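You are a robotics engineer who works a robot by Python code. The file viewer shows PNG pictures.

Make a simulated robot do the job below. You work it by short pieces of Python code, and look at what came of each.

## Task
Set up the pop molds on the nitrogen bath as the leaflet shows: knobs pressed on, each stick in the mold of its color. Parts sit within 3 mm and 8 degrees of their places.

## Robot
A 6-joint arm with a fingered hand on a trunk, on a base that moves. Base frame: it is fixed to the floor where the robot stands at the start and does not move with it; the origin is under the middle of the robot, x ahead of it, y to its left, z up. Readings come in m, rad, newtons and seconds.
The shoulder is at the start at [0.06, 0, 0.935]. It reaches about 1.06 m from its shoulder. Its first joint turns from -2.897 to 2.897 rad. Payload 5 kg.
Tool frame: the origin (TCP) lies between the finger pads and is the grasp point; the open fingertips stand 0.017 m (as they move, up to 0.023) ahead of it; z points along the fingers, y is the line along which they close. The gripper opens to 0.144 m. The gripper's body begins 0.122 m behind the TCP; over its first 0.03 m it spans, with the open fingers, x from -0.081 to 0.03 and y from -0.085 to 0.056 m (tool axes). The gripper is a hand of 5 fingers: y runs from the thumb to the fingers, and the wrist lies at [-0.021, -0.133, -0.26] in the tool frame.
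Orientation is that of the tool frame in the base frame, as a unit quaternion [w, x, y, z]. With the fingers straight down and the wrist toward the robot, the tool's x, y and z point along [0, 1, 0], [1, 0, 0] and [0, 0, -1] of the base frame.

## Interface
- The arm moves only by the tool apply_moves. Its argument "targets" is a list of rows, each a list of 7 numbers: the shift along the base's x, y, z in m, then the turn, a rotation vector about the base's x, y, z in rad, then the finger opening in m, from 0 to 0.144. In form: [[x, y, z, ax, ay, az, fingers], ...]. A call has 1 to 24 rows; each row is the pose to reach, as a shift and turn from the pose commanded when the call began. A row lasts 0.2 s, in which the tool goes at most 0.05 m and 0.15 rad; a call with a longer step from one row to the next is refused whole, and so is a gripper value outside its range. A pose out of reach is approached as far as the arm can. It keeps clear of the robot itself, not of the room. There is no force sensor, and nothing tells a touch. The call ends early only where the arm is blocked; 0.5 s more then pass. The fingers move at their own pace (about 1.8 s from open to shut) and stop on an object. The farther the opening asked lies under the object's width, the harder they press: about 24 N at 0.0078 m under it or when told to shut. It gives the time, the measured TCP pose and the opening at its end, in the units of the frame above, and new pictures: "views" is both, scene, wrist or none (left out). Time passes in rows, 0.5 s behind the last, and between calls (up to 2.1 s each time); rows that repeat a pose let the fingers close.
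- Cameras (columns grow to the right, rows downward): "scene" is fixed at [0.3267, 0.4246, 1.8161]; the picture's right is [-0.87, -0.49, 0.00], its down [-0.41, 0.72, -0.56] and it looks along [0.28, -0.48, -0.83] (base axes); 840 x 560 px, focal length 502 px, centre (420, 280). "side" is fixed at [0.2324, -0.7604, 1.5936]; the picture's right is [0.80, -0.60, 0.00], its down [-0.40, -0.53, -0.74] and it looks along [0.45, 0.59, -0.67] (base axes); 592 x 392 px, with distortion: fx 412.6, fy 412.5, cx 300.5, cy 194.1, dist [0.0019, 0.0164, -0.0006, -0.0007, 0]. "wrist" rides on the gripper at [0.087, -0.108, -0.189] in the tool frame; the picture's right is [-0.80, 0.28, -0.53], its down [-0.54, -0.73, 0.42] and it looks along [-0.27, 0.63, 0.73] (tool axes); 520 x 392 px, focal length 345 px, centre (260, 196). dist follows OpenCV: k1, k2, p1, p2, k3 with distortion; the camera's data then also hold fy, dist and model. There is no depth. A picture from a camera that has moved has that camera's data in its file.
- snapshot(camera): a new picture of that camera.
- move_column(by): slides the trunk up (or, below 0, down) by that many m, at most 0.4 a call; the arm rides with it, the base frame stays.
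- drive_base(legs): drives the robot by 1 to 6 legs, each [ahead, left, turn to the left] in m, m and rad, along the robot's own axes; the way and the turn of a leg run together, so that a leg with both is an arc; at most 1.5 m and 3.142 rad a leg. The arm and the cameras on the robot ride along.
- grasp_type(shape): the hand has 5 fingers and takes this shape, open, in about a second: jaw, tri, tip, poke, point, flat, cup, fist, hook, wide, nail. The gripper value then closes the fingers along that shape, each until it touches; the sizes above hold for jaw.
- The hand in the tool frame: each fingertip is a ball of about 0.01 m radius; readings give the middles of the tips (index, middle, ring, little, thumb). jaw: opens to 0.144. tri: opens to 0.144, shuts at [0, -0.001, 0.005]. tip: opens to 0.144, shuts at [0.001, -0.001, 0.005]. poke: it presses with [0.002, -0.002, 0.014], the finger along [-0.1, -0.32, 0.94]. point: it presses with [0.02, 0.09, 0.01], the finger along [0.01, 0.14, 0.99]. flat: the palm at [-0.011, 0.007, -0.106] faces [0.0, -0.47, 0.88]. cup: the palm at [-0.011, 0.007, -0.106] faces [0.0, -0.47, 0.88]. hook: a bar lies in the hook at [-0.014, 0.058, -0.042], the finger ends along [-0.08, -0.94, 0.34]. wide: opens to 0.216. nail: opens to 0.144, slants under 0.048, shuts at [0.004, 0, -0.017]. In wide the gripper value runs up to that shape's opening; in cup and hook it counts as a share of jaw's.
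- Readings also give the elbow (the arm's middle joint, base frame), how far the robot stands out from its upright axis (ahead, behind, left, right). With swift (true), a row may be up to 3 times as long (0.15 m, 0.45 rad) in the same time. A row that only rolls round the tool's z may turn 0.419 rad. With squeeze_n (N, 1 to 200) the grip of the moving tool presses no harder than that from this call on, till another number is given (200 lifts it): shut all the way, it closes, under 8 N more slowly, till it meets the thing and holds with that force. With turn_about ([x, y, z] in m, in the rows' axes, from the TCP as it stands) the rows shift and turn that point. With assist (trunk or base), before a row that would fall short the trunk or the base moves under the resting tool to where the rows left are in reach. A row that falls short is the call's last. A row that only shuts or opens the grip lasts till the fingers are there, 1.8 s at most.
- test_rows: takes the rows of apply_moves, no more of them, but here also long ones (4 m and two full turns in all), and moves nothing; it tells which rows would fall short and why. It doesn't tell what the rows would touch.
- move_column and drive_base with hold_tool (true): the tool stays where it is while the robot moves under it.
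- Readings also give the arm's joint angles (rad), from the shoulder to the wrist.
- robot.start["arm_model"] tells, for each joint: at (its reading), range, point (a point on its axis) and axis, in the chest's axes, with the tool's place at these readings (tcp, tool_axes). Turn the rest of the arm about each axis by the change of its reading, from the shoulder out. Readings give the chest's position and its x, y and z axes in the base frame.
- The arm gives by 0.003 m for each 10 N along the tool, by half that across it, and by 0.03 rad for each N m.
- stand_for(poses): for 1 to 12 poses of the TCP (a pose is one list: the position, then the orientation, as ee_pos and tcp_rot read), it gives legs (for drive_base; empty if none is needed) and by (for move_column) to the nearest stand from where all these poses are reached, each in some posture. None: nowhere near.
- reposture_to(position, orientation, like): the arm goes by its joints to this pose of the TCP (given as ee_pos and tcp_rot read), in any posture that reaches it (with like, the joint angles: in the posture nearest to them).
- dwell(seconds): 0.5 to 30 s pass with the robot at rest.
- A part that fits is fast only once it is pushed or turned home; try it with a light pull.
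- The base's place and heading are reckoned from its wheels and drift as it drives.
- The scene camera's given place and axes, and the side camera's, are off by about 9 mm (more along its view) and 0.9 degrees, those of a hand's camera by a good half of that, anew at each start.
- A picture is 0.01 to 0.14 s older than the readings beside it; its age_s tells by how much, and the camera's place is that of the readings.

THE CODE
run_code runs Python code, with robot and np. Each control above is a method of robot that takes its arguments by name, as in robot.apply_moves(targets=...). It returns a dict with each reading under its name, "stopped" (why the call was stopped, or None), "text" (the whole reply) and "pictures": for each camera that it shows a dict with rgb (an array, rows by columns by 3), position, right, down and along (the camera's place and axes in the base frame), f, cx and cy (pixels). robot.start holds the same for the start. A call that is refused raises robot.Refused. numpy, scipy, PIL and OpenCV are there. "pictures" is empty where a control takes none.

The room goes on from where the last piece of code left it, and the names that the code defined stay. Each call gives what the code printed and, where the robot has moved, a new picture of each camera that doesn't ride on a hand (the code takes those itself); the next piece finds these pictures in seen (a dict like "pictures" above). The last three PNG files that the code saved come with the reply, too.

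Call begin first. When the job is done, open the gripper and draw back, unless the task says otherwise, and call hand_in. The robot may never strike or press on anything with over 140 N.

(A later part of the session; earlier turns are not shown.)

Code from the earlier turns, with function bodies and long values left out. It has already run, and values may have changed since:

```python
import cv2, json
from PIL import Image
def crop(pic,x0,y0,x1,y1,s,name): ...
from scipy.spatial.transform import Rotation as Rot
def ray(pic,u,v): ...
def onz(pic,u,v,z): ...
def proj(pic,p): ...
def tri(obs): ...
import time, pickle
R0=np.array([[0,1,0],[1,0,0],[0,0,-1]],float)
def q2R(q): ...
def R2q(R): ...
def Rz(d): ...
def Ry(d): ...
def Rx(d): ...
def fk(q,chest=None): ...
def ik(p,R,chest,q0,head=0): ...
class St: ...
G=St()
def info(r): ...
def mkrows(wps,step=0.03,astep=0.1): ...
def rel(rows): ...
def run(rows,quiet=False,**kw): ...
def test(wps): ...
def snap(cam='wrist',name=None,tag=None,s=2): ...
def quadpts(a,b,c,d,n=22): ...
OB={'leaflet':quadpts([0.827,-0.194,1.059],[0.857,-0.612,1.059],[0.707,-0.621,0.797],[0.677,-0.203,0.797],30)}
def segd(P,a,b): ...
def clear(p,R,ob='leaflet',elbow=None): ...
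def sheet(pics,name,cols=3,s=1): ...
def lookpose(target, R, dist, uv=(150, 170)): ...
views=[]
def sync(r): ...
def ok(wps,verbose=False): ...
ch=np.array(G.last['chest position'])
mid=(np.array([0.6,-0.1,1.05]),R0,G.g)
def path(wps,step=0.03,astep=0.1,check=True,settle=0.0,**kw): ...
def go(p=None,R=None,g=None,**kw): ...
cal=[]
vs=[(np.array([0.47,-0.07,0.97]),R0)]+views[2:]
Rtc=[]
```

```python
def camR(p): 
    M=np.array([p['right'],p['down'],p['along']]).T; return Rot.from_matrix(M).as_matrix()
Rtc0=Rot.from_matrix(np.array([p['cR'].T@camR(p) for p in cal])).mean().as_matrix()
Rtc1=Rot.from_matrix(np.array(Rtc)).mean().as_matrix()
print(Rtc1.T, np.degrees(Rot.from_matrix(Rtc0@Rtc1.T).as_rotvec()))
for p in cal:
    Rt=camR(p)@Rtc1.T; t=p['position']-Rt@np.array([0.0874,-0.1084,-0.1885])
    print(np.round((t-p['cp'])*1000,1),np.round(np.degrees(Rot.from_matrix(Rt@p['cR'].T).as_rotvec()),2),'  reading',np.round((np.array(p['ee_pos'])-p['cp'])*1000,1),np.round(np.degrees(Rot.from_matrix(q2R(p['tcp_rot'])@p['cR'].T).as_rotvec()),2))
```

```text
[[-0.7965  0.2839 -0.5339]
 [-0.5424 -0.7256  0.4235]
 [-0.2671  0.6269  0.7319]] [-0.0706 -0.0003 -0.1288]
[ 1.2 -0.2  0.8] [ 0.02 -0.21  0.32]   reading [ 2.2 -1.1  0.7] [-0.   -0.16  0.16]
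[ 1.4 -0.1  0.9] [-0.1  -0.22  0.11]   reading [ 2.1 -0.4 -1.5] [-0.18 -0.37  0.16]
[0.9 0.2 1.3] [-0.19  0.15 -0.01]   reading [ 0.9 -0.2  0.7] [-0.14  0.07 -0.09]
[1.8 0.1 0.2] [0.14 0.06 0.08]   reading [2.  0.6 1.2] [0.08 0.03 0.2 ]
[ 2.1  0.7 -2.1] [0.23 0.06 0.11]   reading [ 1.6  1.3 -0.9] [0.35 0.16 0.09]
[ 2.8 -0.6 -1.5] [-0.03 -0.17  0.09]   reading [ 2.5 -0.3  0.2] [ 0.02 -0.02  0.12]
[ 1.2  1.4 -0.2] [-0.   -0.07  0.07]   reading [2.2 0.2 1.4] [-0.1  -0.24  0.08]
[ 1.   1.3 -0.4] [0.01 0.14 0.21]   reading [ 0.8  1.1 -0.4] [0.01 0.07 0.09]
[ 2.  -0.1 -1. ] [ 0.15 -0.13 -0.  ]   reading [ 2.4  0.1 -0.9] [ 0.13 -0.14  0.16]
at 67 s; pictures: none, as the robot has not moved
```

```python
from scipy.ndimage import map_coordinates, gaussian_filter1d
HEP=np.array([0.0874,-0.1084,-0.1885]); HER=Rtc1
PAR={'he':np.zeros(6),'scene':np.zeros(6),'side':np.zeros(6)}
def rv(v): return Rot.from_rotvec(v).as_matrix()
def nomtool(pic):
    # mean of the two noisy readings of the tool pose
    if 'nt' not in pic:
        Ra=camR(pic)@HER.T; ta=pic['position']-Ra@HEP
        Rb=q2R(pic['tcp_rot']); tb=np.array(pic['ee_pos'])
        if np.linalg.norm(ta-tb)<0.006: pic['nt']=((ta+tb)/2,Rot.from_matrix([Ra,Rb]).mean().as_matrix())
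        else: pic['nt']=(ta,Ra)
    return pic['nt']
def toolpose(pic,par=None):
    par=par or PAR
    t,R=nomtool(pic); d=par.get('v%d'%pic['id'])
    if d is not None: t=t+d[:3]; R=rv(d[3:])@R
    s=par.get('st%d'%pic.get('stand',0))
    if s is not None:
        c=np.array([0.8,-0.2,0.9]); Rs=rv(s[3:]); t=Rs@(t-c)+c+s[:3]; R=Rs@R
    return t,R
def campose(pic,par=None):
    par=par or PAR
    if pic['cam']=='wrist':
        t,R=toolpose(pic,par); h=par['he']
        return t+R@(HEP+h[:3]), R@HER@rv(h[3:])
    h=par[pic['cam']]
    if 'R_' not in pic: pic['R_']=camR(pic)
    return pic['position']+h[:3], pic['R_']@rv(h[3:])
def cpic(pic,par=None):
    o,R=campose(pic,par); d={k:pic[k] for k in ('f','cx','cy','fy','dist') if k in pic}
    d.update(position=o,right=R[:,0],down=R[:,1],along=R[:,2]); return d
def pj(pic,P,par=None): return proj(cpic(pic,par),P)
def bz(pic,u,v,z): return onz(cpic(pic),u,v,z)
def tri2(obs): return tri([(cpic(p),u,v) for p,u,v in obs])
HAND_OPEN=np.array([(255,185),(268,160),(295,135),(345,100),(375,83),(420,85),(520,120),(520,392),(192,392),(205,358),(265,312),(280,262),(310,228),(300,212),(262,200)])
def mask_of(pic):
    h,w=pic['rgb'].shape[:2]; m=np.ones((h,w),np.uint8)
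    for poly in pic.get('hide',[HAND_OPEN] if pic['cam']=='wrist' else []): cv2.fillPoly(m,[np.array(poly,np.int32)],0)
    m[:3]=0;m[-3:]=0;m[:,:3]=0;m[:,-3:]=0
    return m
def measure(pic,model,par,rng):
    C=cpic(pic,par); E=model(par,C['position'],pic); P,T,N,use,col=E[:5]
    uv=np.atleast_2d(proj(C,P)); t=np.atleast_2d(proj(C,P+1e-4*T))-uv; t/=np.linalg.norm(t,axis=1)[:,None]+1e-12
    n=np.stack([-t[:,1],t[:,0]],1); sg=np.sign((n*(np.atleast_2d(proj(C,P+1e-4*N))-uv)).sum(1)); n*=sg[:,None]
    m=mask_of(pic);h,w=m.shape
    ui=np.clip(np.nan_to_num(uv[:,0]).astype(int),0,w-1);vi=np.clip(np.nan_to_num(uv[:,1]).astype(int),0,h-1)
    use=use&(m[vi,ui]>0)&((P-C['position'])@C['along']>0.02)
    s=np.arange(-rng-2,rng+2.01,0.25)
    X=uv[:,None,:]+s[None,:,None]*n[:,None,:]
    img=pic['rgb'].astype(float); prof=np.zeros(X.shape[:2]+(3,))
    for o in (-0.7,0,0.7):
        Y=X+o*t[:,None,:]
        prof+=np.stack([map_coordinates(img[...,c],[Y[...,1]-0.5,Y[...,0]-0.5],order=1,mode='nearest') for c in range(3)],-1)/3
    dp=gaussian_filter1d(prof,2.0,axis=1,order=1)*4
    col=np.broadcast_to(col,(len(P),3))
    g=np.where((np.abs(col).sum(1)==0)[:,None],np.linalg.norm(dp,axis=2)/1.7,-(dp*col[:,None,:]).sum(2))
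    g2=g[:,8:-8]; k=g2.argmax(1); ii=np.arange(len(P)); k2=k+8
    a,b,c=g[ii,k2-1],g[ii,k2],g[ii,k2+1]; off=np.clip(0.5*(a-c)/np.minimum(a-2*b+c,-1e-9),-1,1)
    d=s[k2]+0.25*off
    use=use&(k>0)&(k<g2.shape[1]-1)&(b>(E[5] if len(E)>5 else 5))
    i=np.where(use)[0]
    return i,uv[i]+d[i,None]*n[i],n[i]
def fit(jobs,free,rngs=(6,3,2,1.5),par=None,sig=0.6,extra=None,verbose=True):
    # jobs: list of (pic,model); free: name->(prior sigmas, 0 = fixed); priors are centred on the start values (or on 0 for v*)
    par=par if par is not None else PAR
    for k in free:
        if k not in par: par[k]=np.zeros(len(free[k]))
    keys=[(k,np.where(np.array(s)>0)[0],np.array(s,float)) for k,s in free.items()]
    x0=np.concatenate([(par[k][i]*(0 if (k[0]=='v' and k[1:].isdigit()) or k in('he','scene','side') else 1)) for k,i,s in keys]); sc=np.concatenate([s[i] for k,i,s in keys])
    x=(np.concatenate([par[k][i] for k,i,s in keys])-x0)/sc
    own=np.concatenate([[int(k[1:]) if (k[0]=='v' and k[1:].isdigit()) else -1]*len(i) for k,i,s in keys])
    def unpack(x):
        q=dict(par);o=0;y=x0+x*sc
        for k,i,s in keys:
            q[k]=par[k].copy();q[k][i]=y[o:o+len(i)];o+=len(i)
        return q
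    for rng in rngs:
        q=unpack(x); M=[measure(p,m,q,rng) for p,m in jobs]; cams=[campose(p,q)[0] for p,m in jobs]
        def rj(q,j):
            p,m=jobs[j];i,uv,n=M[j]
            if len(i)==0: return np.zeros(0)
            return ((np.atleast_2d(pj(p,m(q,cams[j],p)[0][i],q))-uv)*n).sum(1)
        for it in range(3):
            q=unpack(x); r0=[rj(q,j) for j in range(len(jobs))]; r=np.concatenate(r0)
            if it==0:
                J=np.zeros((len(r),len(x)))
                for a in range(len(x)):
                    xx=x.copy();h=1e-5/sc[a] if sc[a]<0.5 else 1e-3/sc[a];xx[a]+=h;qq=unpack(xx)
                    J[:,a]=np.concatenate([(rj(qq,j)-r0[j])/h if own[a] in(-1,jobs[j][0]['id']) else r0[j]*0 for j in range(len(jobs))])
            c=max(0.35,rng*0.25); w=1/(1+(r/c)**2)/sig**2
            H=J.T@(J*w[:,None])+np.eye(len(x)); gq=J.T@(w*r)+x
            if extra is not None:
                e0=extra(q);Je=np.stack([(extra(unpack(x+1e-4*np.eye(len(x))[a]))-e0)/1e-4 for a in range(len(x))],1);H+=Je.T@Je;gq+=Je.T@e0
            x=x-np.linalg.solve(H,gq)
    q=unpack(x); r0=[rj(q,j) for j in range(len(jobs))]
    sd=np.sqrt(np.diag(np.linalg.inv(H)))*sc;o=0;SD={}
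    for k,i,s in keys:
        par[k]=q[k]; SD[k]=np.zeros(len(s));SD[k][i]=sd[o:o+len(i)];o+=len(i)
    if verbose: print('n,med|r|:',[(p['id'],len(r),round(float(np.median(np.abs(r))),2) if len(r) else None) for (p,m),r in zip(jobs,r0)])
    return SD
def overlay(pic,models,name=None,box=None,s=3,par=None,allpts=False):
    par=par or PAR;h,w=pic['rgb'].shape[:2];box=box or (0,0,w,h)
    im=np.array(Image.fromarray(pic['rgb']).crop(box).resize((int((box[2]-box[0])*s),int((box[3]-box[1])*s)),Image.BICUBIC))
    for m in models:
        if callable(m): E=m(par,campose(pic,par)[0],pic); Pp=E[0] if allpts else E[0][E[3]]
        else: Pp=np.atleast_2d(m)
        if len(Pp)==0: continue
        for u,v in np.atleast_2d(pj(pic,Pp,par)):
            if abs(u)<5000 and abs(v)<5000: cv2.circle(im,(int(round((u-box[0])*s-0.5)),int(round((v-box[1])*s-0.5))),1,(255,0,255),-1)
    if name: Image.fromarray(im).save(name)
    return im
def poly2(V,ns):
    V=np.array(V,float);P=[];T=[]
    for i in range(len(V)):
        a,b=V[i],V[(i+1)%len(V)];n=ns[i%len(ns)];s=(np.arange(n)+1.0)/(n+1)
        P.append(a+np.outer(s,b-a));T.append(np.tile((b-a)/np.linalg.norm(b-a),(n,1)))
    P=np.vstack(P);T=np.vstack(T);return P,T,np.stack([T[:,1],-T[:,0]],1)   # ccw: normal points out
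def ell2(c,a,b,n):
    th=(np.arange(n)+0.5)*2*np.pi/n;P=np.stack([c[0]+a*np.cos(th),c[1]+b*np.sin(th)],1);T=np.stack([-a*np.sin(th),b*np.cos(th)],1);T/=np.linalg.norm(T,axis=1)[:,None]
    return P,T,np.stack([T[:,1],-T[:,0]],1)
def rect2(c,a,b,ns): return poly2([(c[0]-a,c[1]-b),(c[0]+a,c[1]-b),(c[0]+a,c[1]+b),(c[0]-a,c[1]+b)],ns)
def hex2(c,r,n,a0=0): return poly2([(c[0]+r*np.cos(a0+k*np.pi/3),c[1]+r*np.sin(a0+k*np.pi/3)) for k in range(6)],[n])
def hole(e): return e[0],e[1],-e[2]
def z3(A,z=0): return np.c_[A,np.full(len(A),z)]
def frame(par,key,pic=None):
    # pose [x,y,z,rx,ry,yaw]; keys that start with h_ are in the tool frame turned to R0-like axes
    p=par[key];R=rv([p[3],p[4],0])@rv([0,0,p[5]])
    if key.startswith('h_'):
        t,Rt=toolpose(pic,par);Rh=Rt@R0.T;return t+Rh@p[:3],Rh@R
    return p[:3],R
def plate_model(key,kind):
    def m(par,cam,pic):
        t,R=frame(par,key,pic);d=par[kind+'_d'];W,L,th,hp,r1,r2,pitch=d[:7]
        es=[rect2((0,0),W/2,L/2,[10,50]),hole(ell2((0,hp),r1,r1,10)),hole(ell2((0,-hp),r2,r2,12))]
        if kind=='blue':
            es+=[hole(ell2((0,1.5*pitch),d[7],d[7],24)),hole(rect2((0,0.5*pitch),d[8],d[8],[6])),hole(ell2((0,-0.5*pitch),d[9],d[10],24)),hole(hex2((0,-1.5*pitch),d[11],4))]
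        else: es+=[hole(rect2((0,k*pitch),d[7],d[8],[1,3])) for k in(1.5,0.5,-0.5,-1.5)]
        P,T,N=[z3(np.vstack([e[i] for e in es]))@R.T for i in range(3)];P=P+t
        v=cam-P; f=(N*v).sum(1)/np.abs(v@R[:,2])
        use=f<0.08
        if kind=='blue':
            low=(f>0.45); low[120:142]=False
            P=P-np.outer(low,R[:,2])*th; return P,T,N,use|low,np.array([-0.8,0,0.8]),5
        else:
            use[120:]=True; low=f>0.5; low[120:]=False
            if not pic.get('lowedge'): low[:]=False
            P=P-np.outer(low,R[:,2])*th; return P,T,N,use|low,np.array([.33,.33,.33]),8
    return m
PAR['white']=np.array([0.611,0.002,0.819,0,0,np.radians(4.3)]);PAR['blue']=np.array([0.519,-0.006,0.819,0,0,np.radians(4.3)])
PAR['white_d']=np.array([0.058,0.304,0.005,0.138,0.004,0.0055,0.055,0.0017,0.006])
PAR['blue_d']=np.array([0.058,0.304,0.005,0.138,0.004,0.0055,0.055,0.02,0.017,0.014,0.022,0.02])
mW=plate_model('white','white');mB=plate_model('blue','blue')
print(tri2([(cal[0],295/4.5,70+165/4.5),(cal[5],478/4,40+118/4),(cal[6],146,857-784)]),tri2([(cal[0],1246/4.5,70+717/4.5),(cal[5],1043/4,40+858/4),(cal[6],234,1060-784)]))
print(tri2([(cal[0],33/4.5,70+450/4.5),(cal[5],173/4,40+257/4),(cal[6],71,860-784)]),tri2([(cal[0],1172/4.5,70+1040/4.5),(cal[5],811/4,40+1087/4),(cal[6],178,1105-784)]))
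overlay(cal[5],[mW,mB],'a.png',(0,30,320,360),allpts=True);
```

```text
(array([0.5999, 0.1335, 0.8256]), [0.0005, 0.0003, 0.0007]) (array([ 0.6208, -0.1438,  0.8229]), [0.0007, 0.0005, 0.0011])
(array([0.5083, 0.1268, 0.8233]), [0.0005, 0.0004, 0.0005]) (array([ 0.5225, -0.152 ,  0.8239]), [0.0001, 0.0003, 0.0003])
at 67 s; pictures: a.png
```

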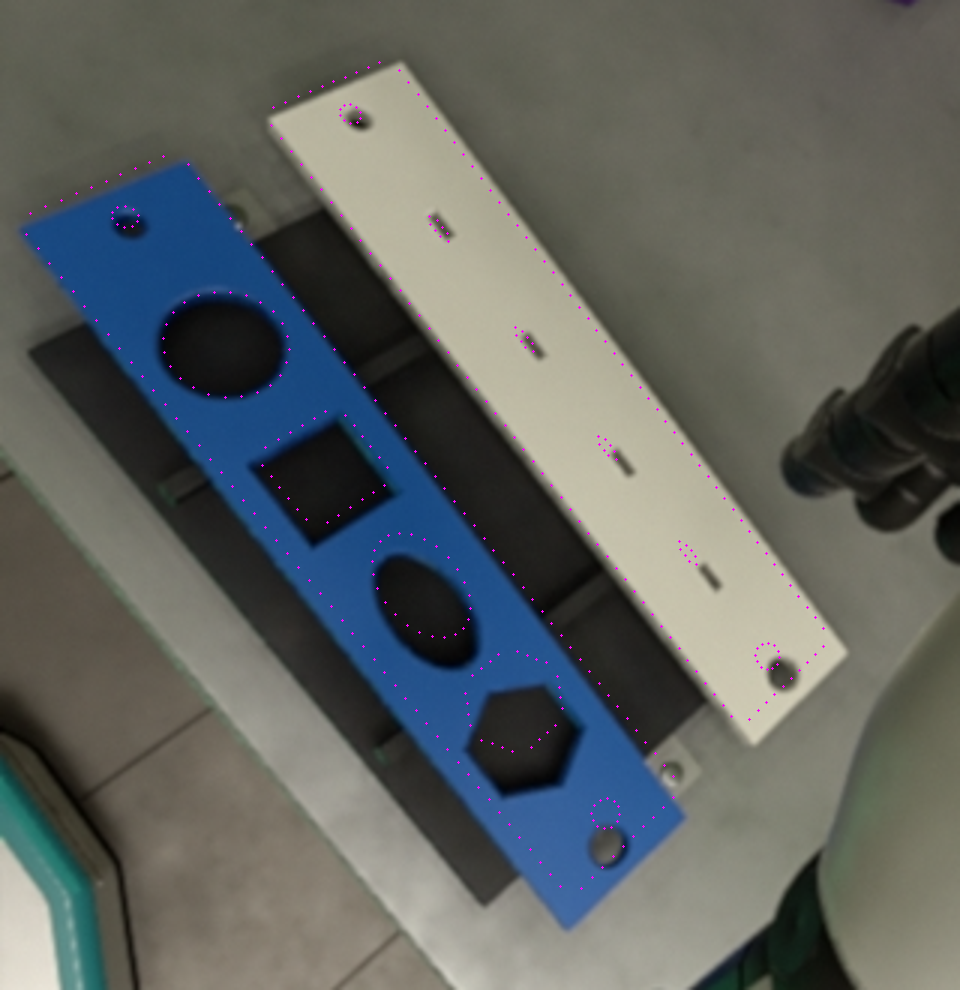

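```python
PAR['white']=np.array([0.6103,-0.005,0.824,0,0,np.radians(4.3)]);PAR['blue']=np.array([0.5154,-0.0126,0.824,0,0,np.radians(2.9)])
PAR['white_d']=np.array([0.059,0.306,0.005,0.139,0.0045,0.0055,0.058,0.0017,0.006])
PAR['blue_d']=np.array([0.059,0.306,0.005,0.139,0.0045,0.0055,0.058,0.021,0.018,0.014,0.022,0.021])
VS=[0.0006]*3+[0.0017]*3
def vfree(pics,s=VS): return {'v%d'%p['id']:s for p in pics}
jobs=[(p,m) for p in cal for m in (mW,mB)]
free={'he':[0.004]*3+[0.008]*3,'white':[.01,.01,.01,0,0,.05],'blue':[.01,.01,.01,0,0,.05],'white_d':[.003,.004,0,.003,.001,.001,.002,.0005,.001],'blue_d':[.003,.004,.002,.003,.001,.001,.002]+[.003]*5,**vfree(cal)}
t0=time.time();SD=fit(jobs,free,rngs=(5,3,2,1.5));print(time.time()-t0)
for k in free: print(k,np.round(PAR[k]*1000,2),np.round(SD[k]*1000,2) if k[0]!='v' else '')
overlay(cal[5],[mW,mB],'a.png',(0,30,320,360));overlay(cal[0],[mW,mB],'b.png',(0,30,320,360));
```

```text
n,med|r|: [(5, 121, 0.05), (5, 128, 0.2), (6, 98, 0.06), (6, 115, 0.16), (7, 106, 0.07), (7, 106, 0.12), (8, 107, 0.08), (8, 164, 0.12), (9, 103, 0.05), (9, 177, 0.1), (10, 124, 0.08), (10, 128, 0.1), (11, 124, 0.07), (11, 200, 0.19), (12, 124, 0.07), (12, 130, 0.14), (13, 95, 0.05), (13, 126, 0.16)]
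7.522416353225708
he [-4.27  2.75  0.19 -0.63 -5.27 -1.6 ] [0.78 1.31 1.87 2.07 1.51 2.62]
white [610.84  -6.87 826.82   0.     0.    73.98] [0.54 0.48 0.91 0.   0.   3.13]
blue [516.6  -15.05 826.45   0.     0.    56.03] [0.55 0.48 0.87 0.   0.   3.12]
white_d [ 59.67 303.7    5.   137.96   4.37   6.82  58.46   1.98   5.96] [0.34 1.6  0.   0.73 0.09 0.14 0.32 0.06 0.1 ]
blue_d [ 60.   303.08   7.41 138.15   4.48   7.09  58.45  19.54  17.57  13.55  23.73  21.23] [0.33 1.6  0.25 0.73 0.1  0.15 0.31 0.12 0.11 0.13 0.19 0.22]
v5 [ 0.65  0.35  0.08 -0.31 -0.42 -0.37] 
v6 [ 0.42  0.03 -0.26  0.37 -0.12 -0.31] 
v7 [-0.76 -0.24 -0.09 -0.88  1.    1.15] 
v8 [ 0.27  0.16  0.3   0.11 -0.81 -0.64] 
v9 [ 0.4  -0.46  0.35 -0.65 -0.58  0.24] 
v10 [0.02 0.31 0.04 0.42 0.62 0.1 ] 
v11 [-0.18 -0.31 -0.1  -0.44  1.06  0.41] 
v12 [-0.52  0.02 -0.06  0.55  0.66 -0.09] 
v13 [-0.32  0.16 -0.29 -0.04  0.38 -0.98]
at 67 s; pictures: a.png, b.png
```

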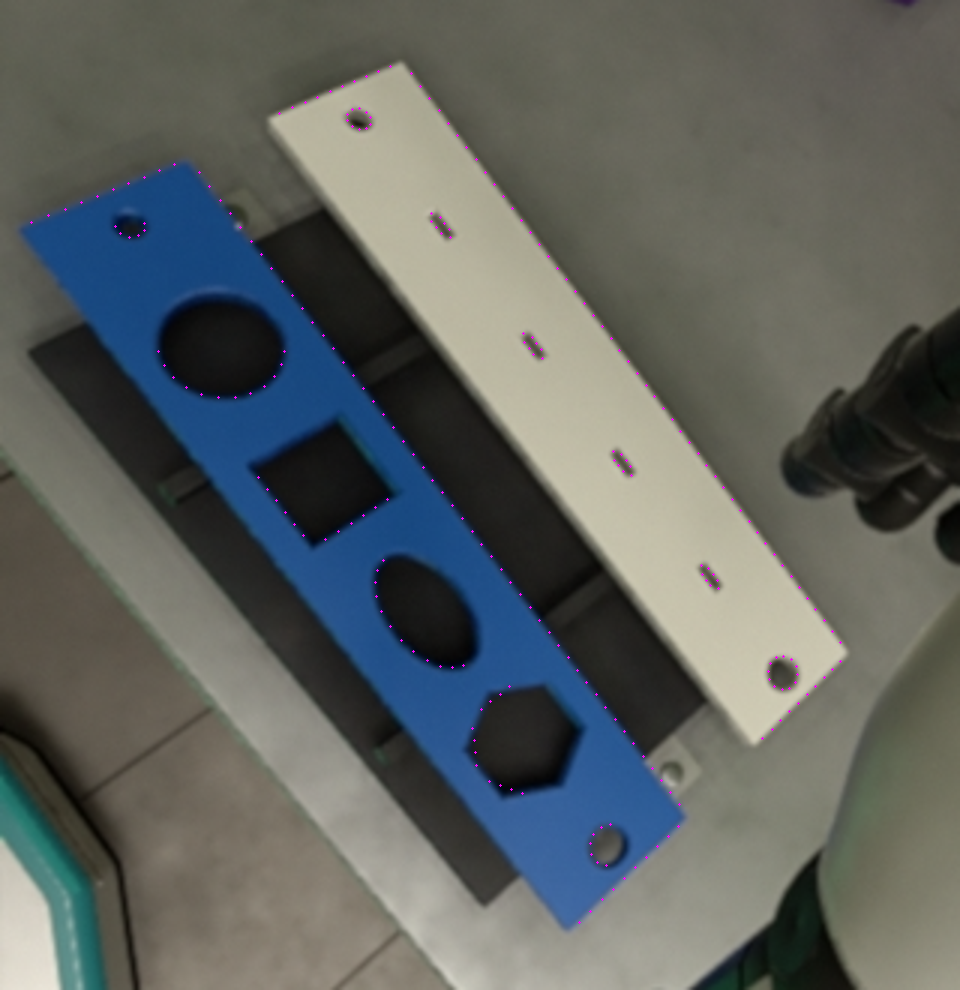

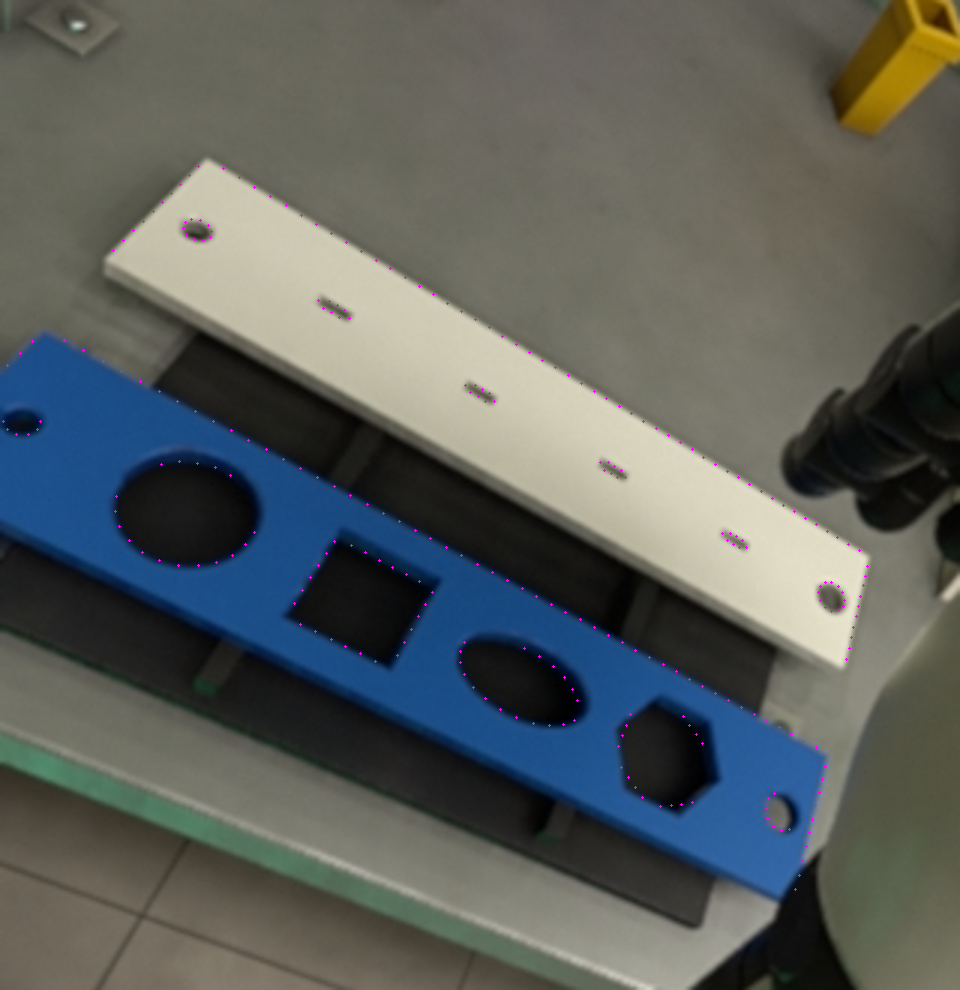

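```python
def ortho(pic,c,R,hx,hy,res=0.0003,par=None):
    # top view: image right = -y, image up = +x of the given frame
    ys=np.arange(hy,-hy,-res);xs=np.arange(hx,-hx,-res);Y,X=np.meshgrid(ys,xs)
    Pw=np.stack([X.ravel(),Y.ravel(),0*X.ravel()],1)@R.T+c;uv=pj(pic,Pw,par)
    return cv2.remap(pic['rgb'],(uv[:,0]-0.5).reshape(X.shape).astype(np.float32),(uv[:,1]-0.5).reshape(X.shape).astype(np.float32),cv2.INTER_CUBIC)
t,R=frame(PAR,'blue');t2,R2=frame(PAR,'white')
Image.fromarray(np.vstack([ortho(cal[5],t,R,0.04,0.16,0.00025),ortho(cal[4],t,R,0.04,0.16,0.00025),ortho(cal[5],t2,R2,0.04,0.16,0.00025)])).save('a.png')
```

```text
at 67 s; pictures: a.png
```

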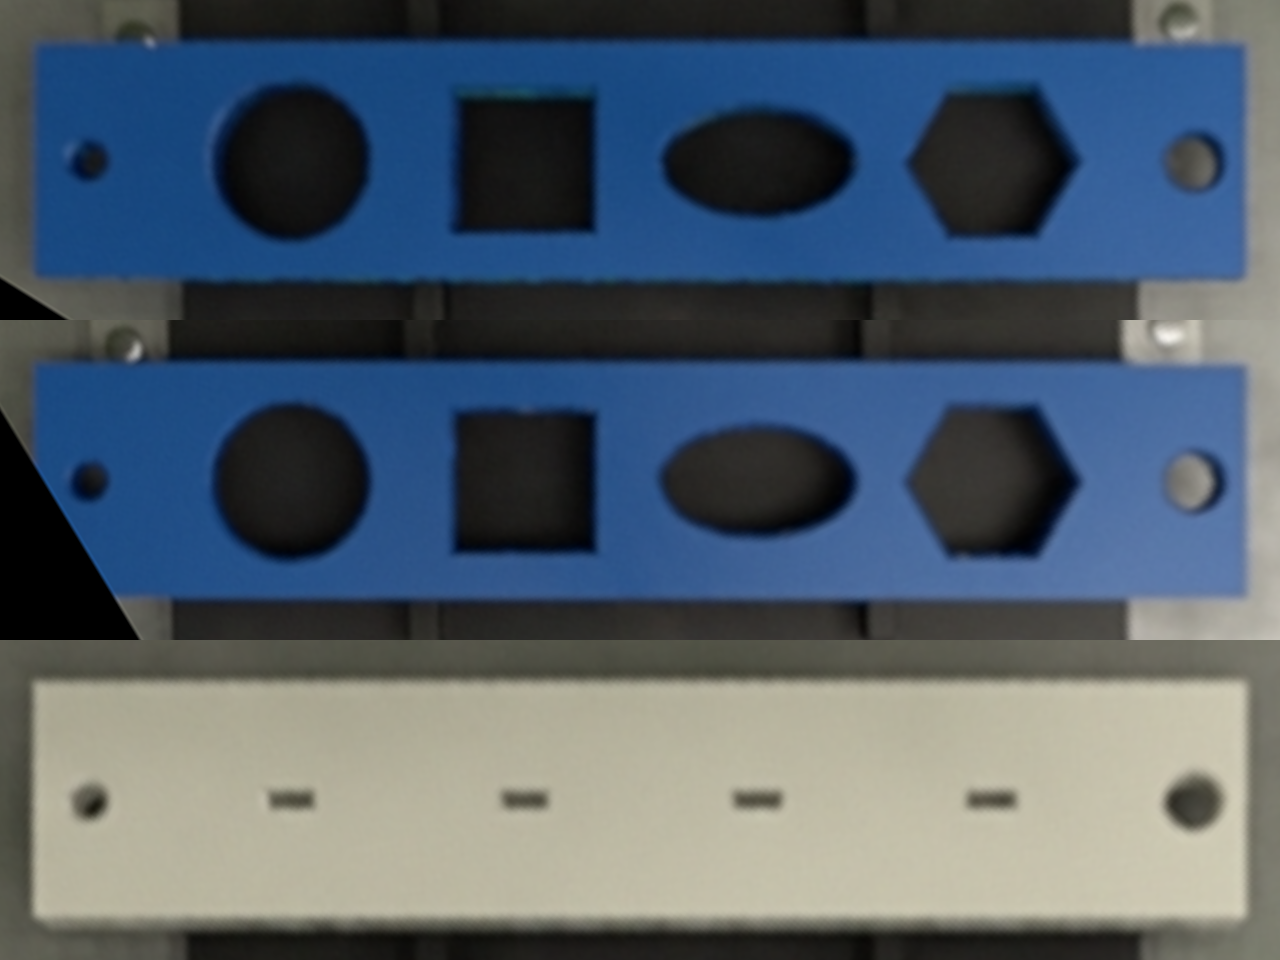

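```python
_h2=hex2
def hex2(c,r,n,a0=np.pi/6): return _h2(c,r,n,a0)
def plan_views(tg,specs,uv=(150,190),ch=None,ob=('leaflet',)):
    out=[];ch=np.array(G.last['chest position']) if ch is None else np.array(ch)
    for yw,pt,rl,dist in specs:
        R=Rz(yw)@Ry(pt)@Rx(rl)@R0; p=lookpose(tg,R,dist,uv)
        q,e,pts=ik(p,R,ch,[0.0,0.2,0,1.6,0,0.8,0])
        tips=np.array([[0.009,0.1,0.015],[-0.07,0.1,-0.01],[0,-0.095,0.015]])@R.T+p
        print((yw,pt,rl),p,np.round(q,2),round(e,3),[clear(p,R,o,pts[3]) for o in ob],'low',round(tips[:,2].min(),3),'xmax',round(tips[:,0].max(),3)); out.append((p,R))
    return out
vs=plan_views([0.66,0.35,0.875],[(4,0,0,0.33),(4,-20,0,0.36),(40,-15,0,0.35),(70,0,0,0.35),(4,25,0,0.33),(-30,0,0,0.33)],uv=(140,200))
```

```text
(4, 0, 0) [0.6127 0.2579 0.9737] [-0.49  0.15  0.    1.87 -0.65  0.66  0.59] 0.0 [array([0.384, 0.537, 0.45 , 0.512])] low 0.959 xmax 0.717
(4, -20, 0) [0.5596 0.254  0.969 ] [-0.65 -0.07  0.    2.31 -1.72  0.55  1.79] 0.0 [array([0.391, 0.58 , 0.49 , 0.568])] low 0.922 xmax 0.658
(40, -15, 0) [0.6471 0.2234 0.9708] [-0.18  0.15  0.    1.99  1.09  0.5  -1.66] 0.0 [array([0.322, 0.428, 0.354, 0.377])] low 0.932 xmax 0.764
(70, 0, 0) [0.7217 0.2601 0.9912] [-0.2   0.63  0.    1.15  0.27  1.27 -1.6 ] 0.0 [array([0.341, 0.398, 0.337, 0.337])] low 0.976 xmax 0.822
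(4, 25, 0) [0.6594 0.2611 0.9871] [-0.38  0.58  0.    1.16 -0.48  1.42 -0.08] 0.0 [array([0.383, 0.495, 0.412, 0.457])] low 0.931 xmax 0.759
(-30, 0, 0) [0.5693 0.3    0.9737] [-0.74  0.26  0.    1.74 -1.06  1.24  1.26] 0.0 [array([0.399, 0.623, 0.539, 0.626])] low 0.959 xmax 0.66
at 67 s; pictures: none, as the robot has not moved
```

```python
def take(vs,tag,dz=0.0):
    out=[]
    for p,R in vs:
        try:
            go(np.array(p)+[0,0,dz],R,settle=0.8,quiet=True); out.append(snap(tag=tag)); out[-1]['stand']=G.stand
        except RuntimeError as e: print(e); 
    return out
G.stand=0
go([0.55,0.0,1.03],R0)
rack=take([vs[i] for i in (0,5,1,2,3,4)],'rack',0.02)
go([0.62,0.2,1.05],R0)
sheet(rack,'a.png')
```

```text
t 72.1 pos [ 0.5526 -0.0003  1.029 ] dp(mm) [ 2.6 -0.3 -1. ] dR(deg) [ 0.16  0.   -0.  ] w 0.1376 q [0.063, -0.223, 0.0, 2.131, -0.103, 0.686, -0.288]  
would fall short: row 1 (row 1: the arm can't take that pose from this posture; short by 0.052 m and 0.367 rad; another posture of the arm reaches the last pose; with assist the robot looks for a place from which the rows are in reach)
not in reach
t 95.7 pos [0.6212 0.2009 1.0495] dp(mm) [ 1.2  0.9 -0.5] dR(deg) [0.08 0.08 0.16] w 0.1376 q [-0.396, 0.051, 0.0, 1.798, -0.574, 0.834, 0.375]
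at 96 s; pictures: scene, side, a.png
```

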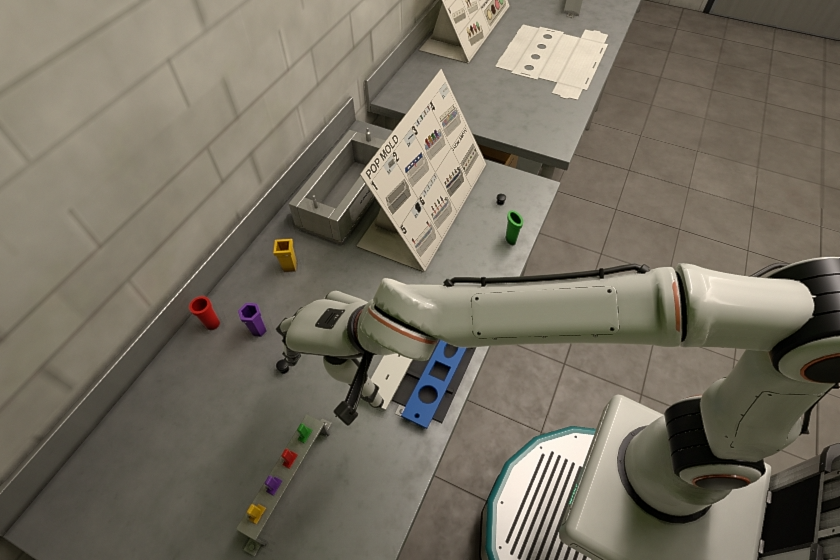

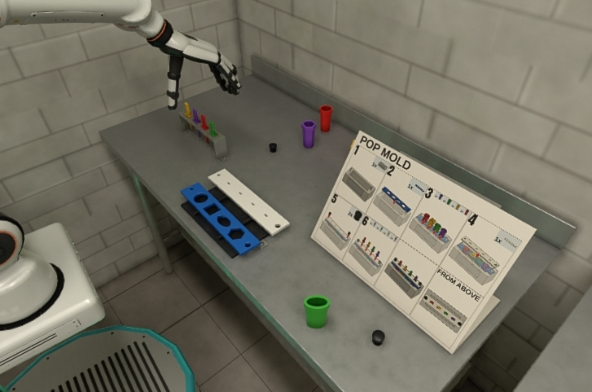

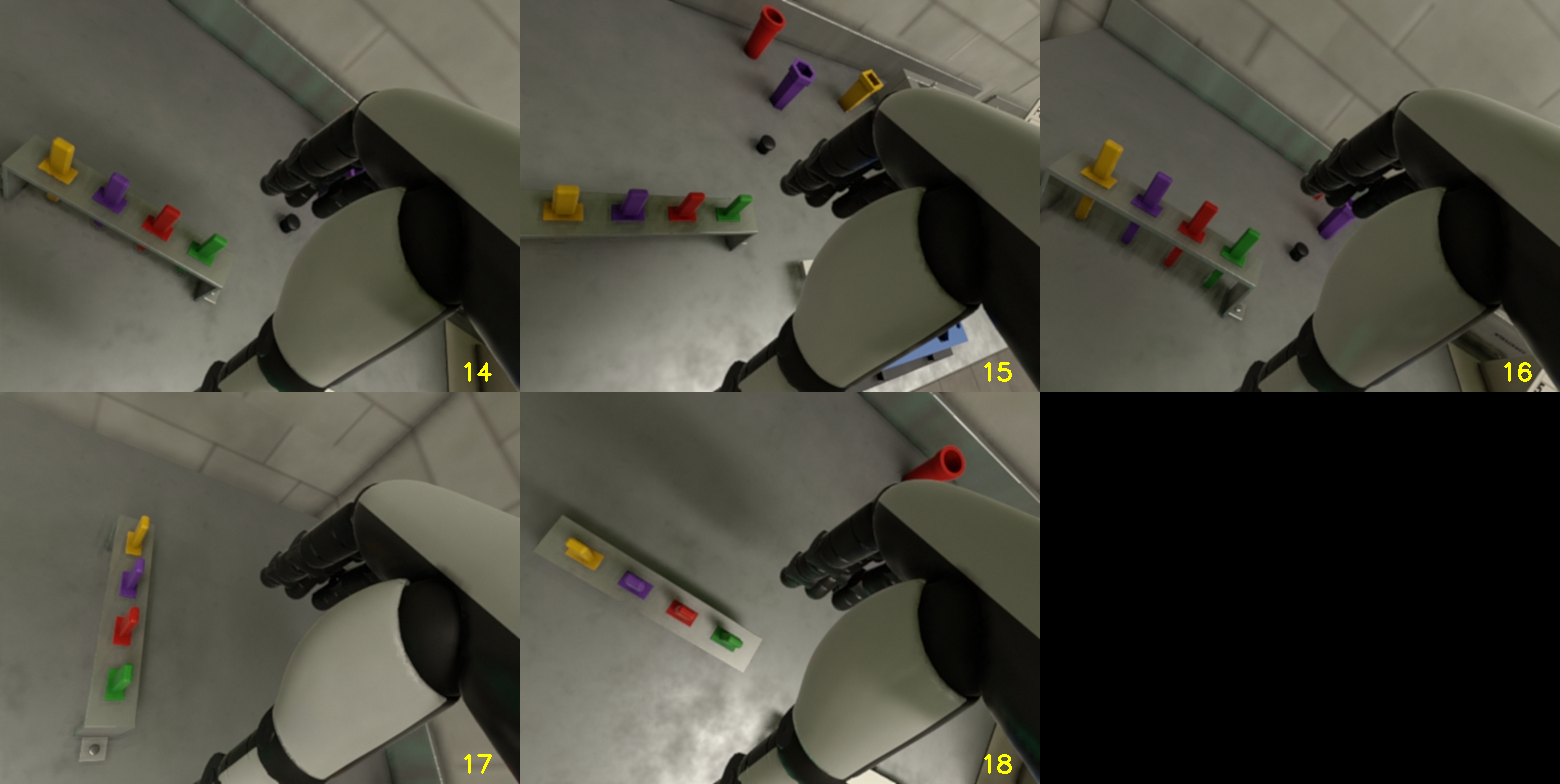

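```python
crop(rack[2],0,120,240,330,6,'a.png')
crop(rack[3],50,110,190,380,5,'b.png')
crop(rack[4],0,110,260,290,5,'c.png')
```

```text
at 96 s; pictures: a.png, b.png, c.png
```

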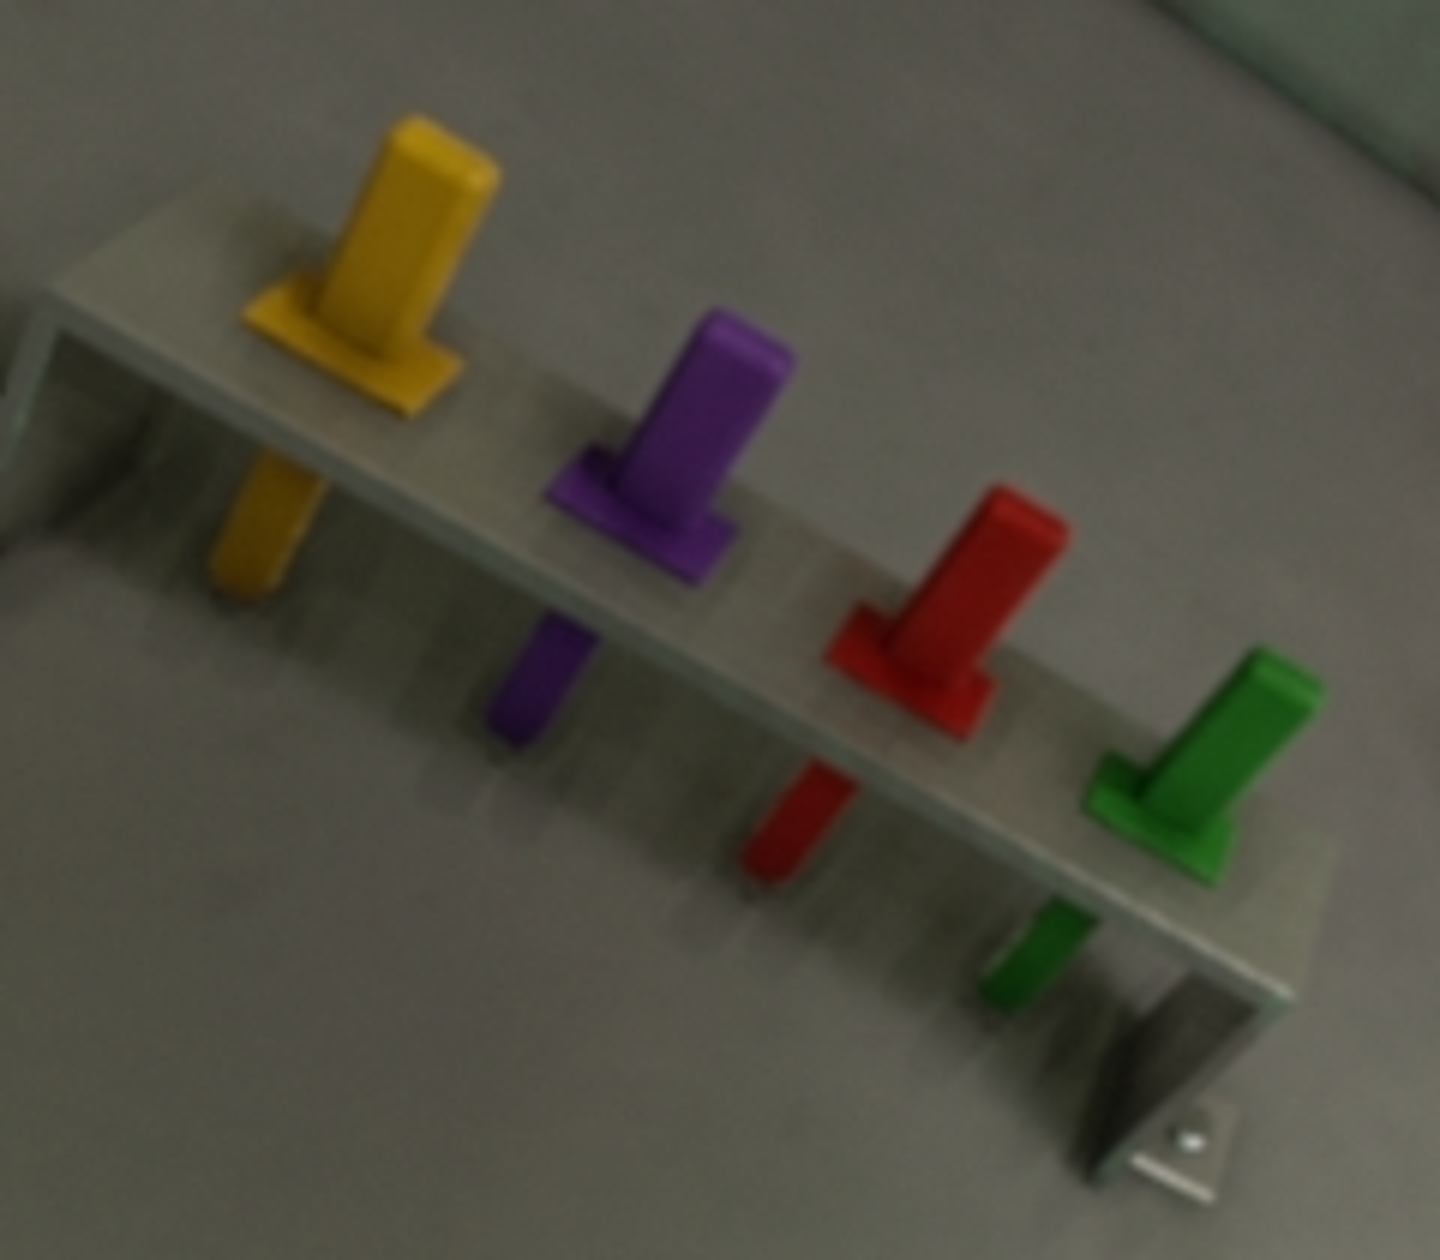

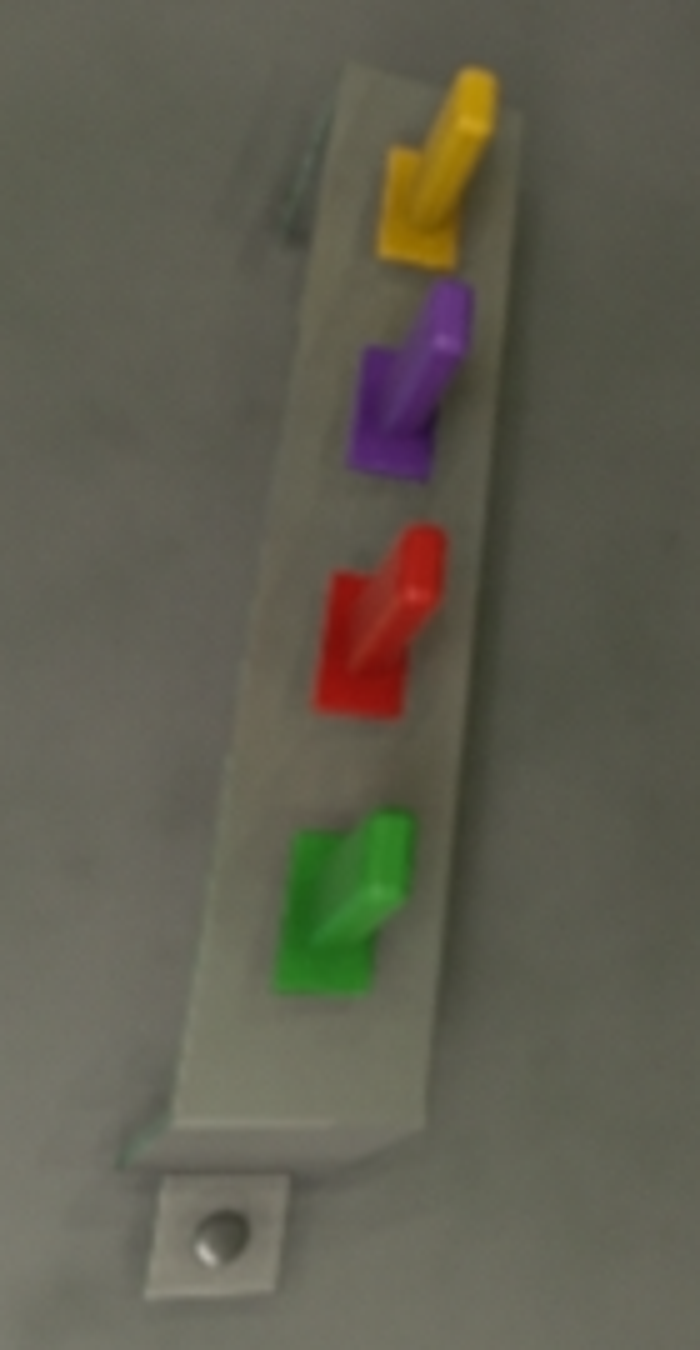

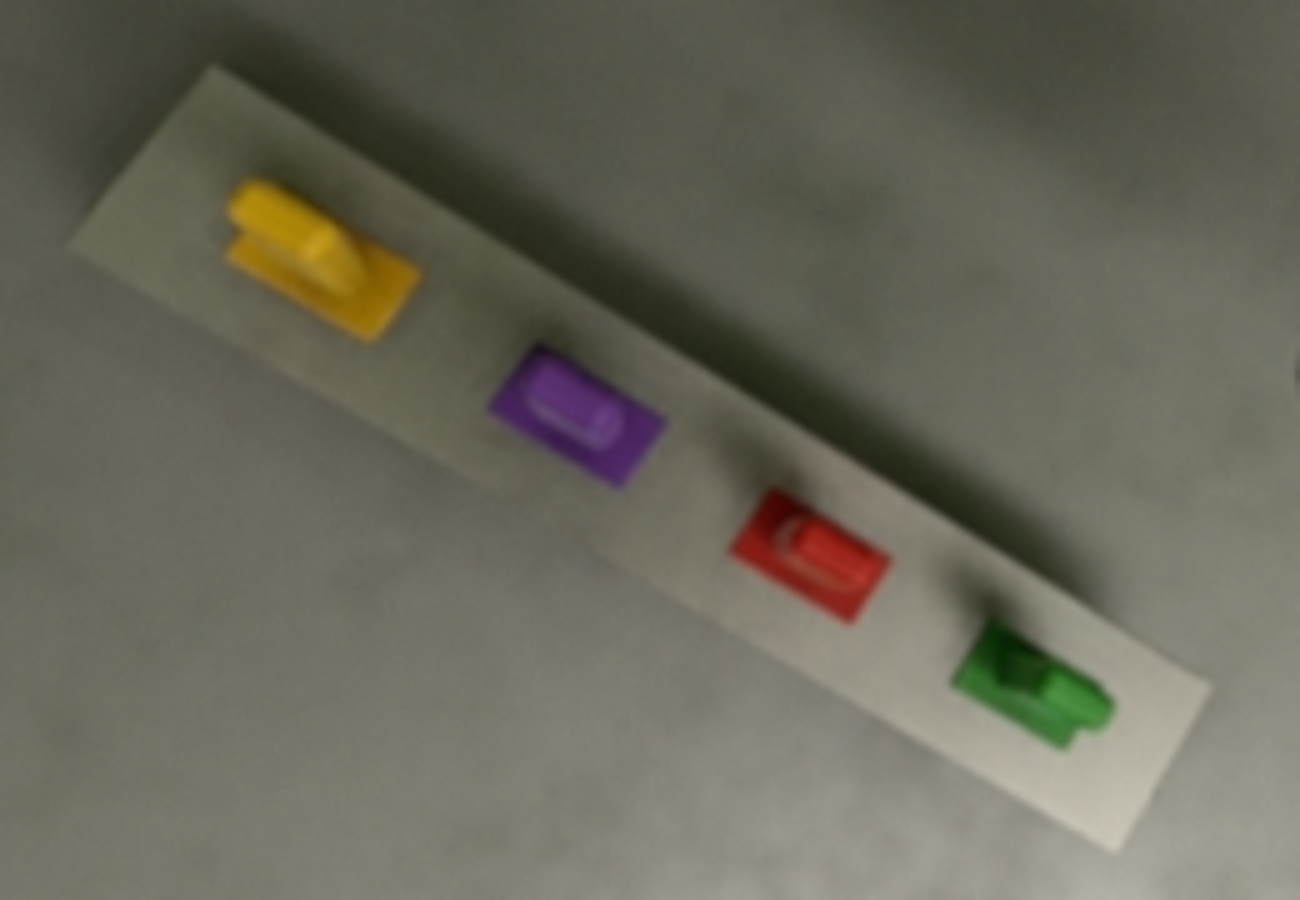

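```python
go([0.60,0.2,1.15],R0)
def drive(legs,**kw):
    r=robot.drive_base(legs=legs,**kw); sync(r); G.stand+=1
    print('stand',G.stand,r['stopped'],r['robot x, y, heading'],r['chest position'],r['ee_pos']); return r
r=drive([[0.15,-0.24,0]]); print(r['text'])
```

```text
t 99.8 pos [0.6006 0.2015 1.1514] dp(mm) [0.6 1.5 1.4] dR(deg) [0.08 0.08 0.16] w 0.1376 q [-0.414, -0.017, 0.0, 1.627, -0.6, 1.112, 0.211]  
stand 1 None [0.1516, -0.2392, -0.0] [0.1496, -0.2407, 1.0356] [0.7511, -0.0429, 1.1508]
time: 102.4
ee_pos: [0.7511, -0.0429, 1.1508]
tcp_rot: [-0.001, 0.707, 0.707, 0.0]
gripper_width: 0.1376
shape: jaw
fingertips: [[0.0085, 0.0772, 0.0066], [-0.0162, 0.0818, 0.0066], [-0.0388, 0.0833, -0.0009], [-0.0619, 0.0801, -0.0269], [-0.0004, -0.083, 0.0033]]
joint angles: [-0.412, -0.017, 0.0, 1.627, -0.6, 1.112, 0.211]
elbow: [0.2409, -0.2276, 1.3864]
trunk travel left (down, up): [-0.444, 0.146]
robot x, y, heading: [0.1516, -0.2392, -0.0]
stands out: [0.709, 0.319, 0.319, 0.319]
chest position: [0.1496, -0.2407, 1.0356]
chest axes: [[1.0, -0.0023, -0.0008], [0.0023, 1.0, -0.0008], [0.0008, 0.0008, 1.0]]
at 103 s; pictures: scene, side
```

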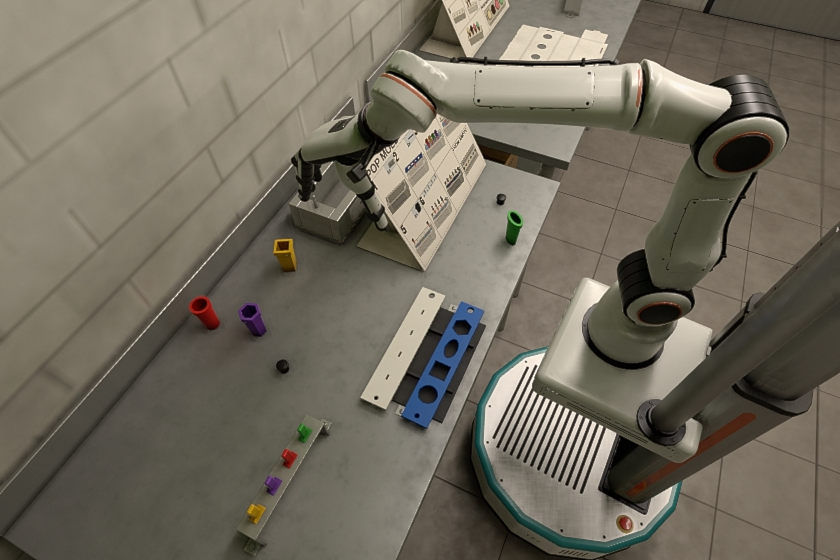

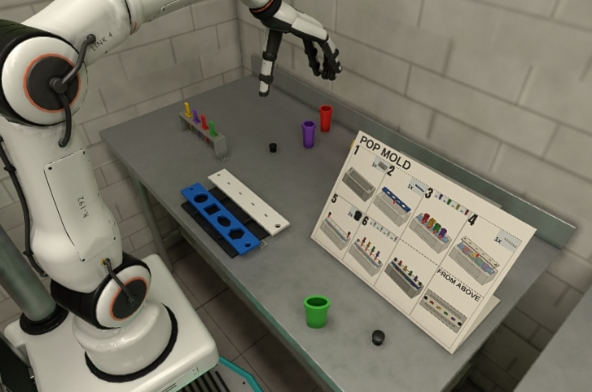

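```python
OB['leaflet']=quadpts([0.827,-0.202,1.067],[0.857,-0.62,1.067],[0.707,-0.629,0.804],[0.677,-0.211,0.804],30)
OB['wall']=quadpts([1.085,0.2,0.8],[1.15,-0.65,0.8],[1.15,-0.65,1.4],[1.085,0.2,1.4],50)
vs=plan_views([0.98,-0.32,0.885],[(-50,0,0,0.40),(-25,5,0,0.40),(0,5,0,0.46),(0,10,10,0.46),(-10,10,-15,0.45),(-35,15,0,0.42),(20,5,0,0.47)],uv=(170,230),ob=('leaflet','wall'))
print()
vs2=plan_views([0.98,-0.32,0.885],[(-50,0,0,0.36),(-25,5,0,0.36),(0,5,0,0.36),(4,0,0,0.32),(0,10,10,0.36),(-10,10,-15,0.36),(20,5,0,0.37)],uv=(170,270),ob=('leaflet','wall'))
```

```text
(-50, 0, 0) [ 0.8967 -0.2893  1.048 ] [-0.07  0.41  0.    1.35 -0.94  1.24  0.81] 0.0 [array([0.   , 0.152, 0.086, 0.183]), array([0.137, 0.187, 0.217, 0.26 ])] low 1.033 xmax 0.968
(-25, 5, 0) [ 0.9047 -0.3335  1.0541] [ 0.11  0.41  0.    1.3  -0.5   1.06  0.13] 0.0 [array([0.   , 0.157, 0.098, 0.201]), array([0.101, 0.227, 0.21 , 0.267])] low 1.03 xmax 0.998
(0, 5, 0) [ 0.8944 -0.3576  1.1091] [ 0.24  0.42  0.    1.15 -0.18  1.2  -0.61] 0.0 [array([0.03 , 0.212, 0.152, 0.258]), array([0.112, 0.273, 0.219, 0.284])] low 1.085 xmax 0.995
(0, 10, 10) [ 0.9126 -0.3946  1.1061] [ 0.34  0.68  0.    0.77 -0.15  1.55 -0.75] 0.0 [array([0.02 , 0.223, 0.149, 0.247]), array([0.084, 0.242, 0.192, 0.249])] low 1.076 xmax 1.011
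(-10, 10, -15) [ 0.9216 -0.2933  1.1092] [-0.01  0.59  0.    0.88 -0.73  1.47 -0.31] 0.0 [array([0.034, 0.199, 0.164, 0.249]), array([0.054, 0.207, 0.165, 0.213])] low 1.075 xmax 1.017
(-35, 15, 0) [ 0.926  -0.3334  1.0818] [ 0.11  0.69  0.    0.78 -0.66  1.6   0.03] 0.0 [array([0.011, 0.213, 0.14 , 0.228]), array([0.064, 0.157, 0.164, 0.2  ])] low 1.041 xmax 1.007
(20, 5, 0) [ 0.9085 -0.385   1.1183] [ 0.32  0.6   0.    0.86 -0.07  1.48 -1.14] 0.0 [array([0.04 , 0.223, 0.163, 0.261]), array([0.085, 0.266, 0.199, 0.261])] low 1.095 xmax 1.027

(-50, 0, 0) [ 0.9415 -0.3169  1.0243] [-0.02  0.55  0.    1.19 -0.91  1.22  0.76] 0.0 [array([0.   , 0.142, 0.074, 0.158]), array([0.095, 0.145, 0.175, 0.217])] low 1.009 xmax 1.013
(-25, 5, 0) [ 0.9549 -0.3386  1.0262] [ 0.11  0.59  0.    1.11 -0.5   1.08  0.12] 0.0 [array([0.   , 0.146, 0.086, 0.17 ]), array([0.051, 0.178, 0.161, 0.217])] low 1.003 xmax 1.048
(0, 5, 0) [ 0.9651 -0.3475  1.0262] [ 0.2   0.65  0.    1.   -0.17  1.1  -0.54] 0.0 [array([0.031, 0.133, 0.092, 0.17 ]), array([0.041, 0.202, 0.148, 0.213])] low 1.003 xmax 1.066
(4, 0, 0) [ 0.9703 -0.3549  0.9879] [ 0.23  0.62  0.    1.18  0.04  0.86 -0.66] 0.0 [array([0.038, 0.083, 0.052, 0.121]), array([0.054, 0.217, 0.157, 0.23 ])] low 0.973 xmax 1.075
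(0, 10, 10) [ 0.9763 -0.3713  1.0201] [ 0.28  0.89  0.    0.61 -0.13  1.45 -0.67] 0.0 [array([0.043, 0.154, 0.097, 0.154]), array([0.019, 0.177, 0.127, 0.184])] low 0.99 xmax 1.074
(-10, 10, -15) [ 0.9796 -0.3103  1.0293] [ 0.01  0.82  0.    0.72 -0.7   1.39 -0.29] 0.0 [array([0.038, 0.144, 0.121, 0.166]), array([0.001, 0.151, 0.108, 0.156])] low 0.995 xmax 1.075
(20, 5, 0) [ 0.9721 -0.3504  1.0356] [ 0.25  0.79  0.    0.76 -0.04  1.34 -1.04] 0.0 [array([0.037, 0.138, 0.108, 0.173]), array([0.019, 0.199, 0.133, 0.195])] low 1.012 xmax 1.09
at 103 s; pictures: none, as the robot has not moved
```

```python
def chk(wps,ob=('leaflet','wall'),verbose=True):
    rows=mkrows([(p,R,None) for p,R in wps],0.02,0.08)
    m=np.array([np.concatenate([clear(p,R,o) for o in ob]) for p,R,g in rows]).min(0)
    if verbose: print('min clearances',m)
    return m
vs=[([0.86,-0.16,1.10],Rz(-50)@R0),([0.90,-0.28,1.14],Rz(-50)@Ry(5)@R0),([0.92,-0.33,1.14],Rz(-25)@Ry(8)@R0),([0.92,-0.30,1.14],Rz(-10)@Ry(10)@Rx(-12)@R0),([0.92,-0.37,1.14],Ry(8)@R0),([0.92,-0.39,1.14],Rz(18)@Ry(3)@R0)]
chk(vs)
bath=take(vs,'bath')
sheet(bath,'a.png')
```

```text
min clearances [0.017 0.231 0.152 0.058 0.174 0.169]
at 124 s; pictures: scene, side, a.png
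```

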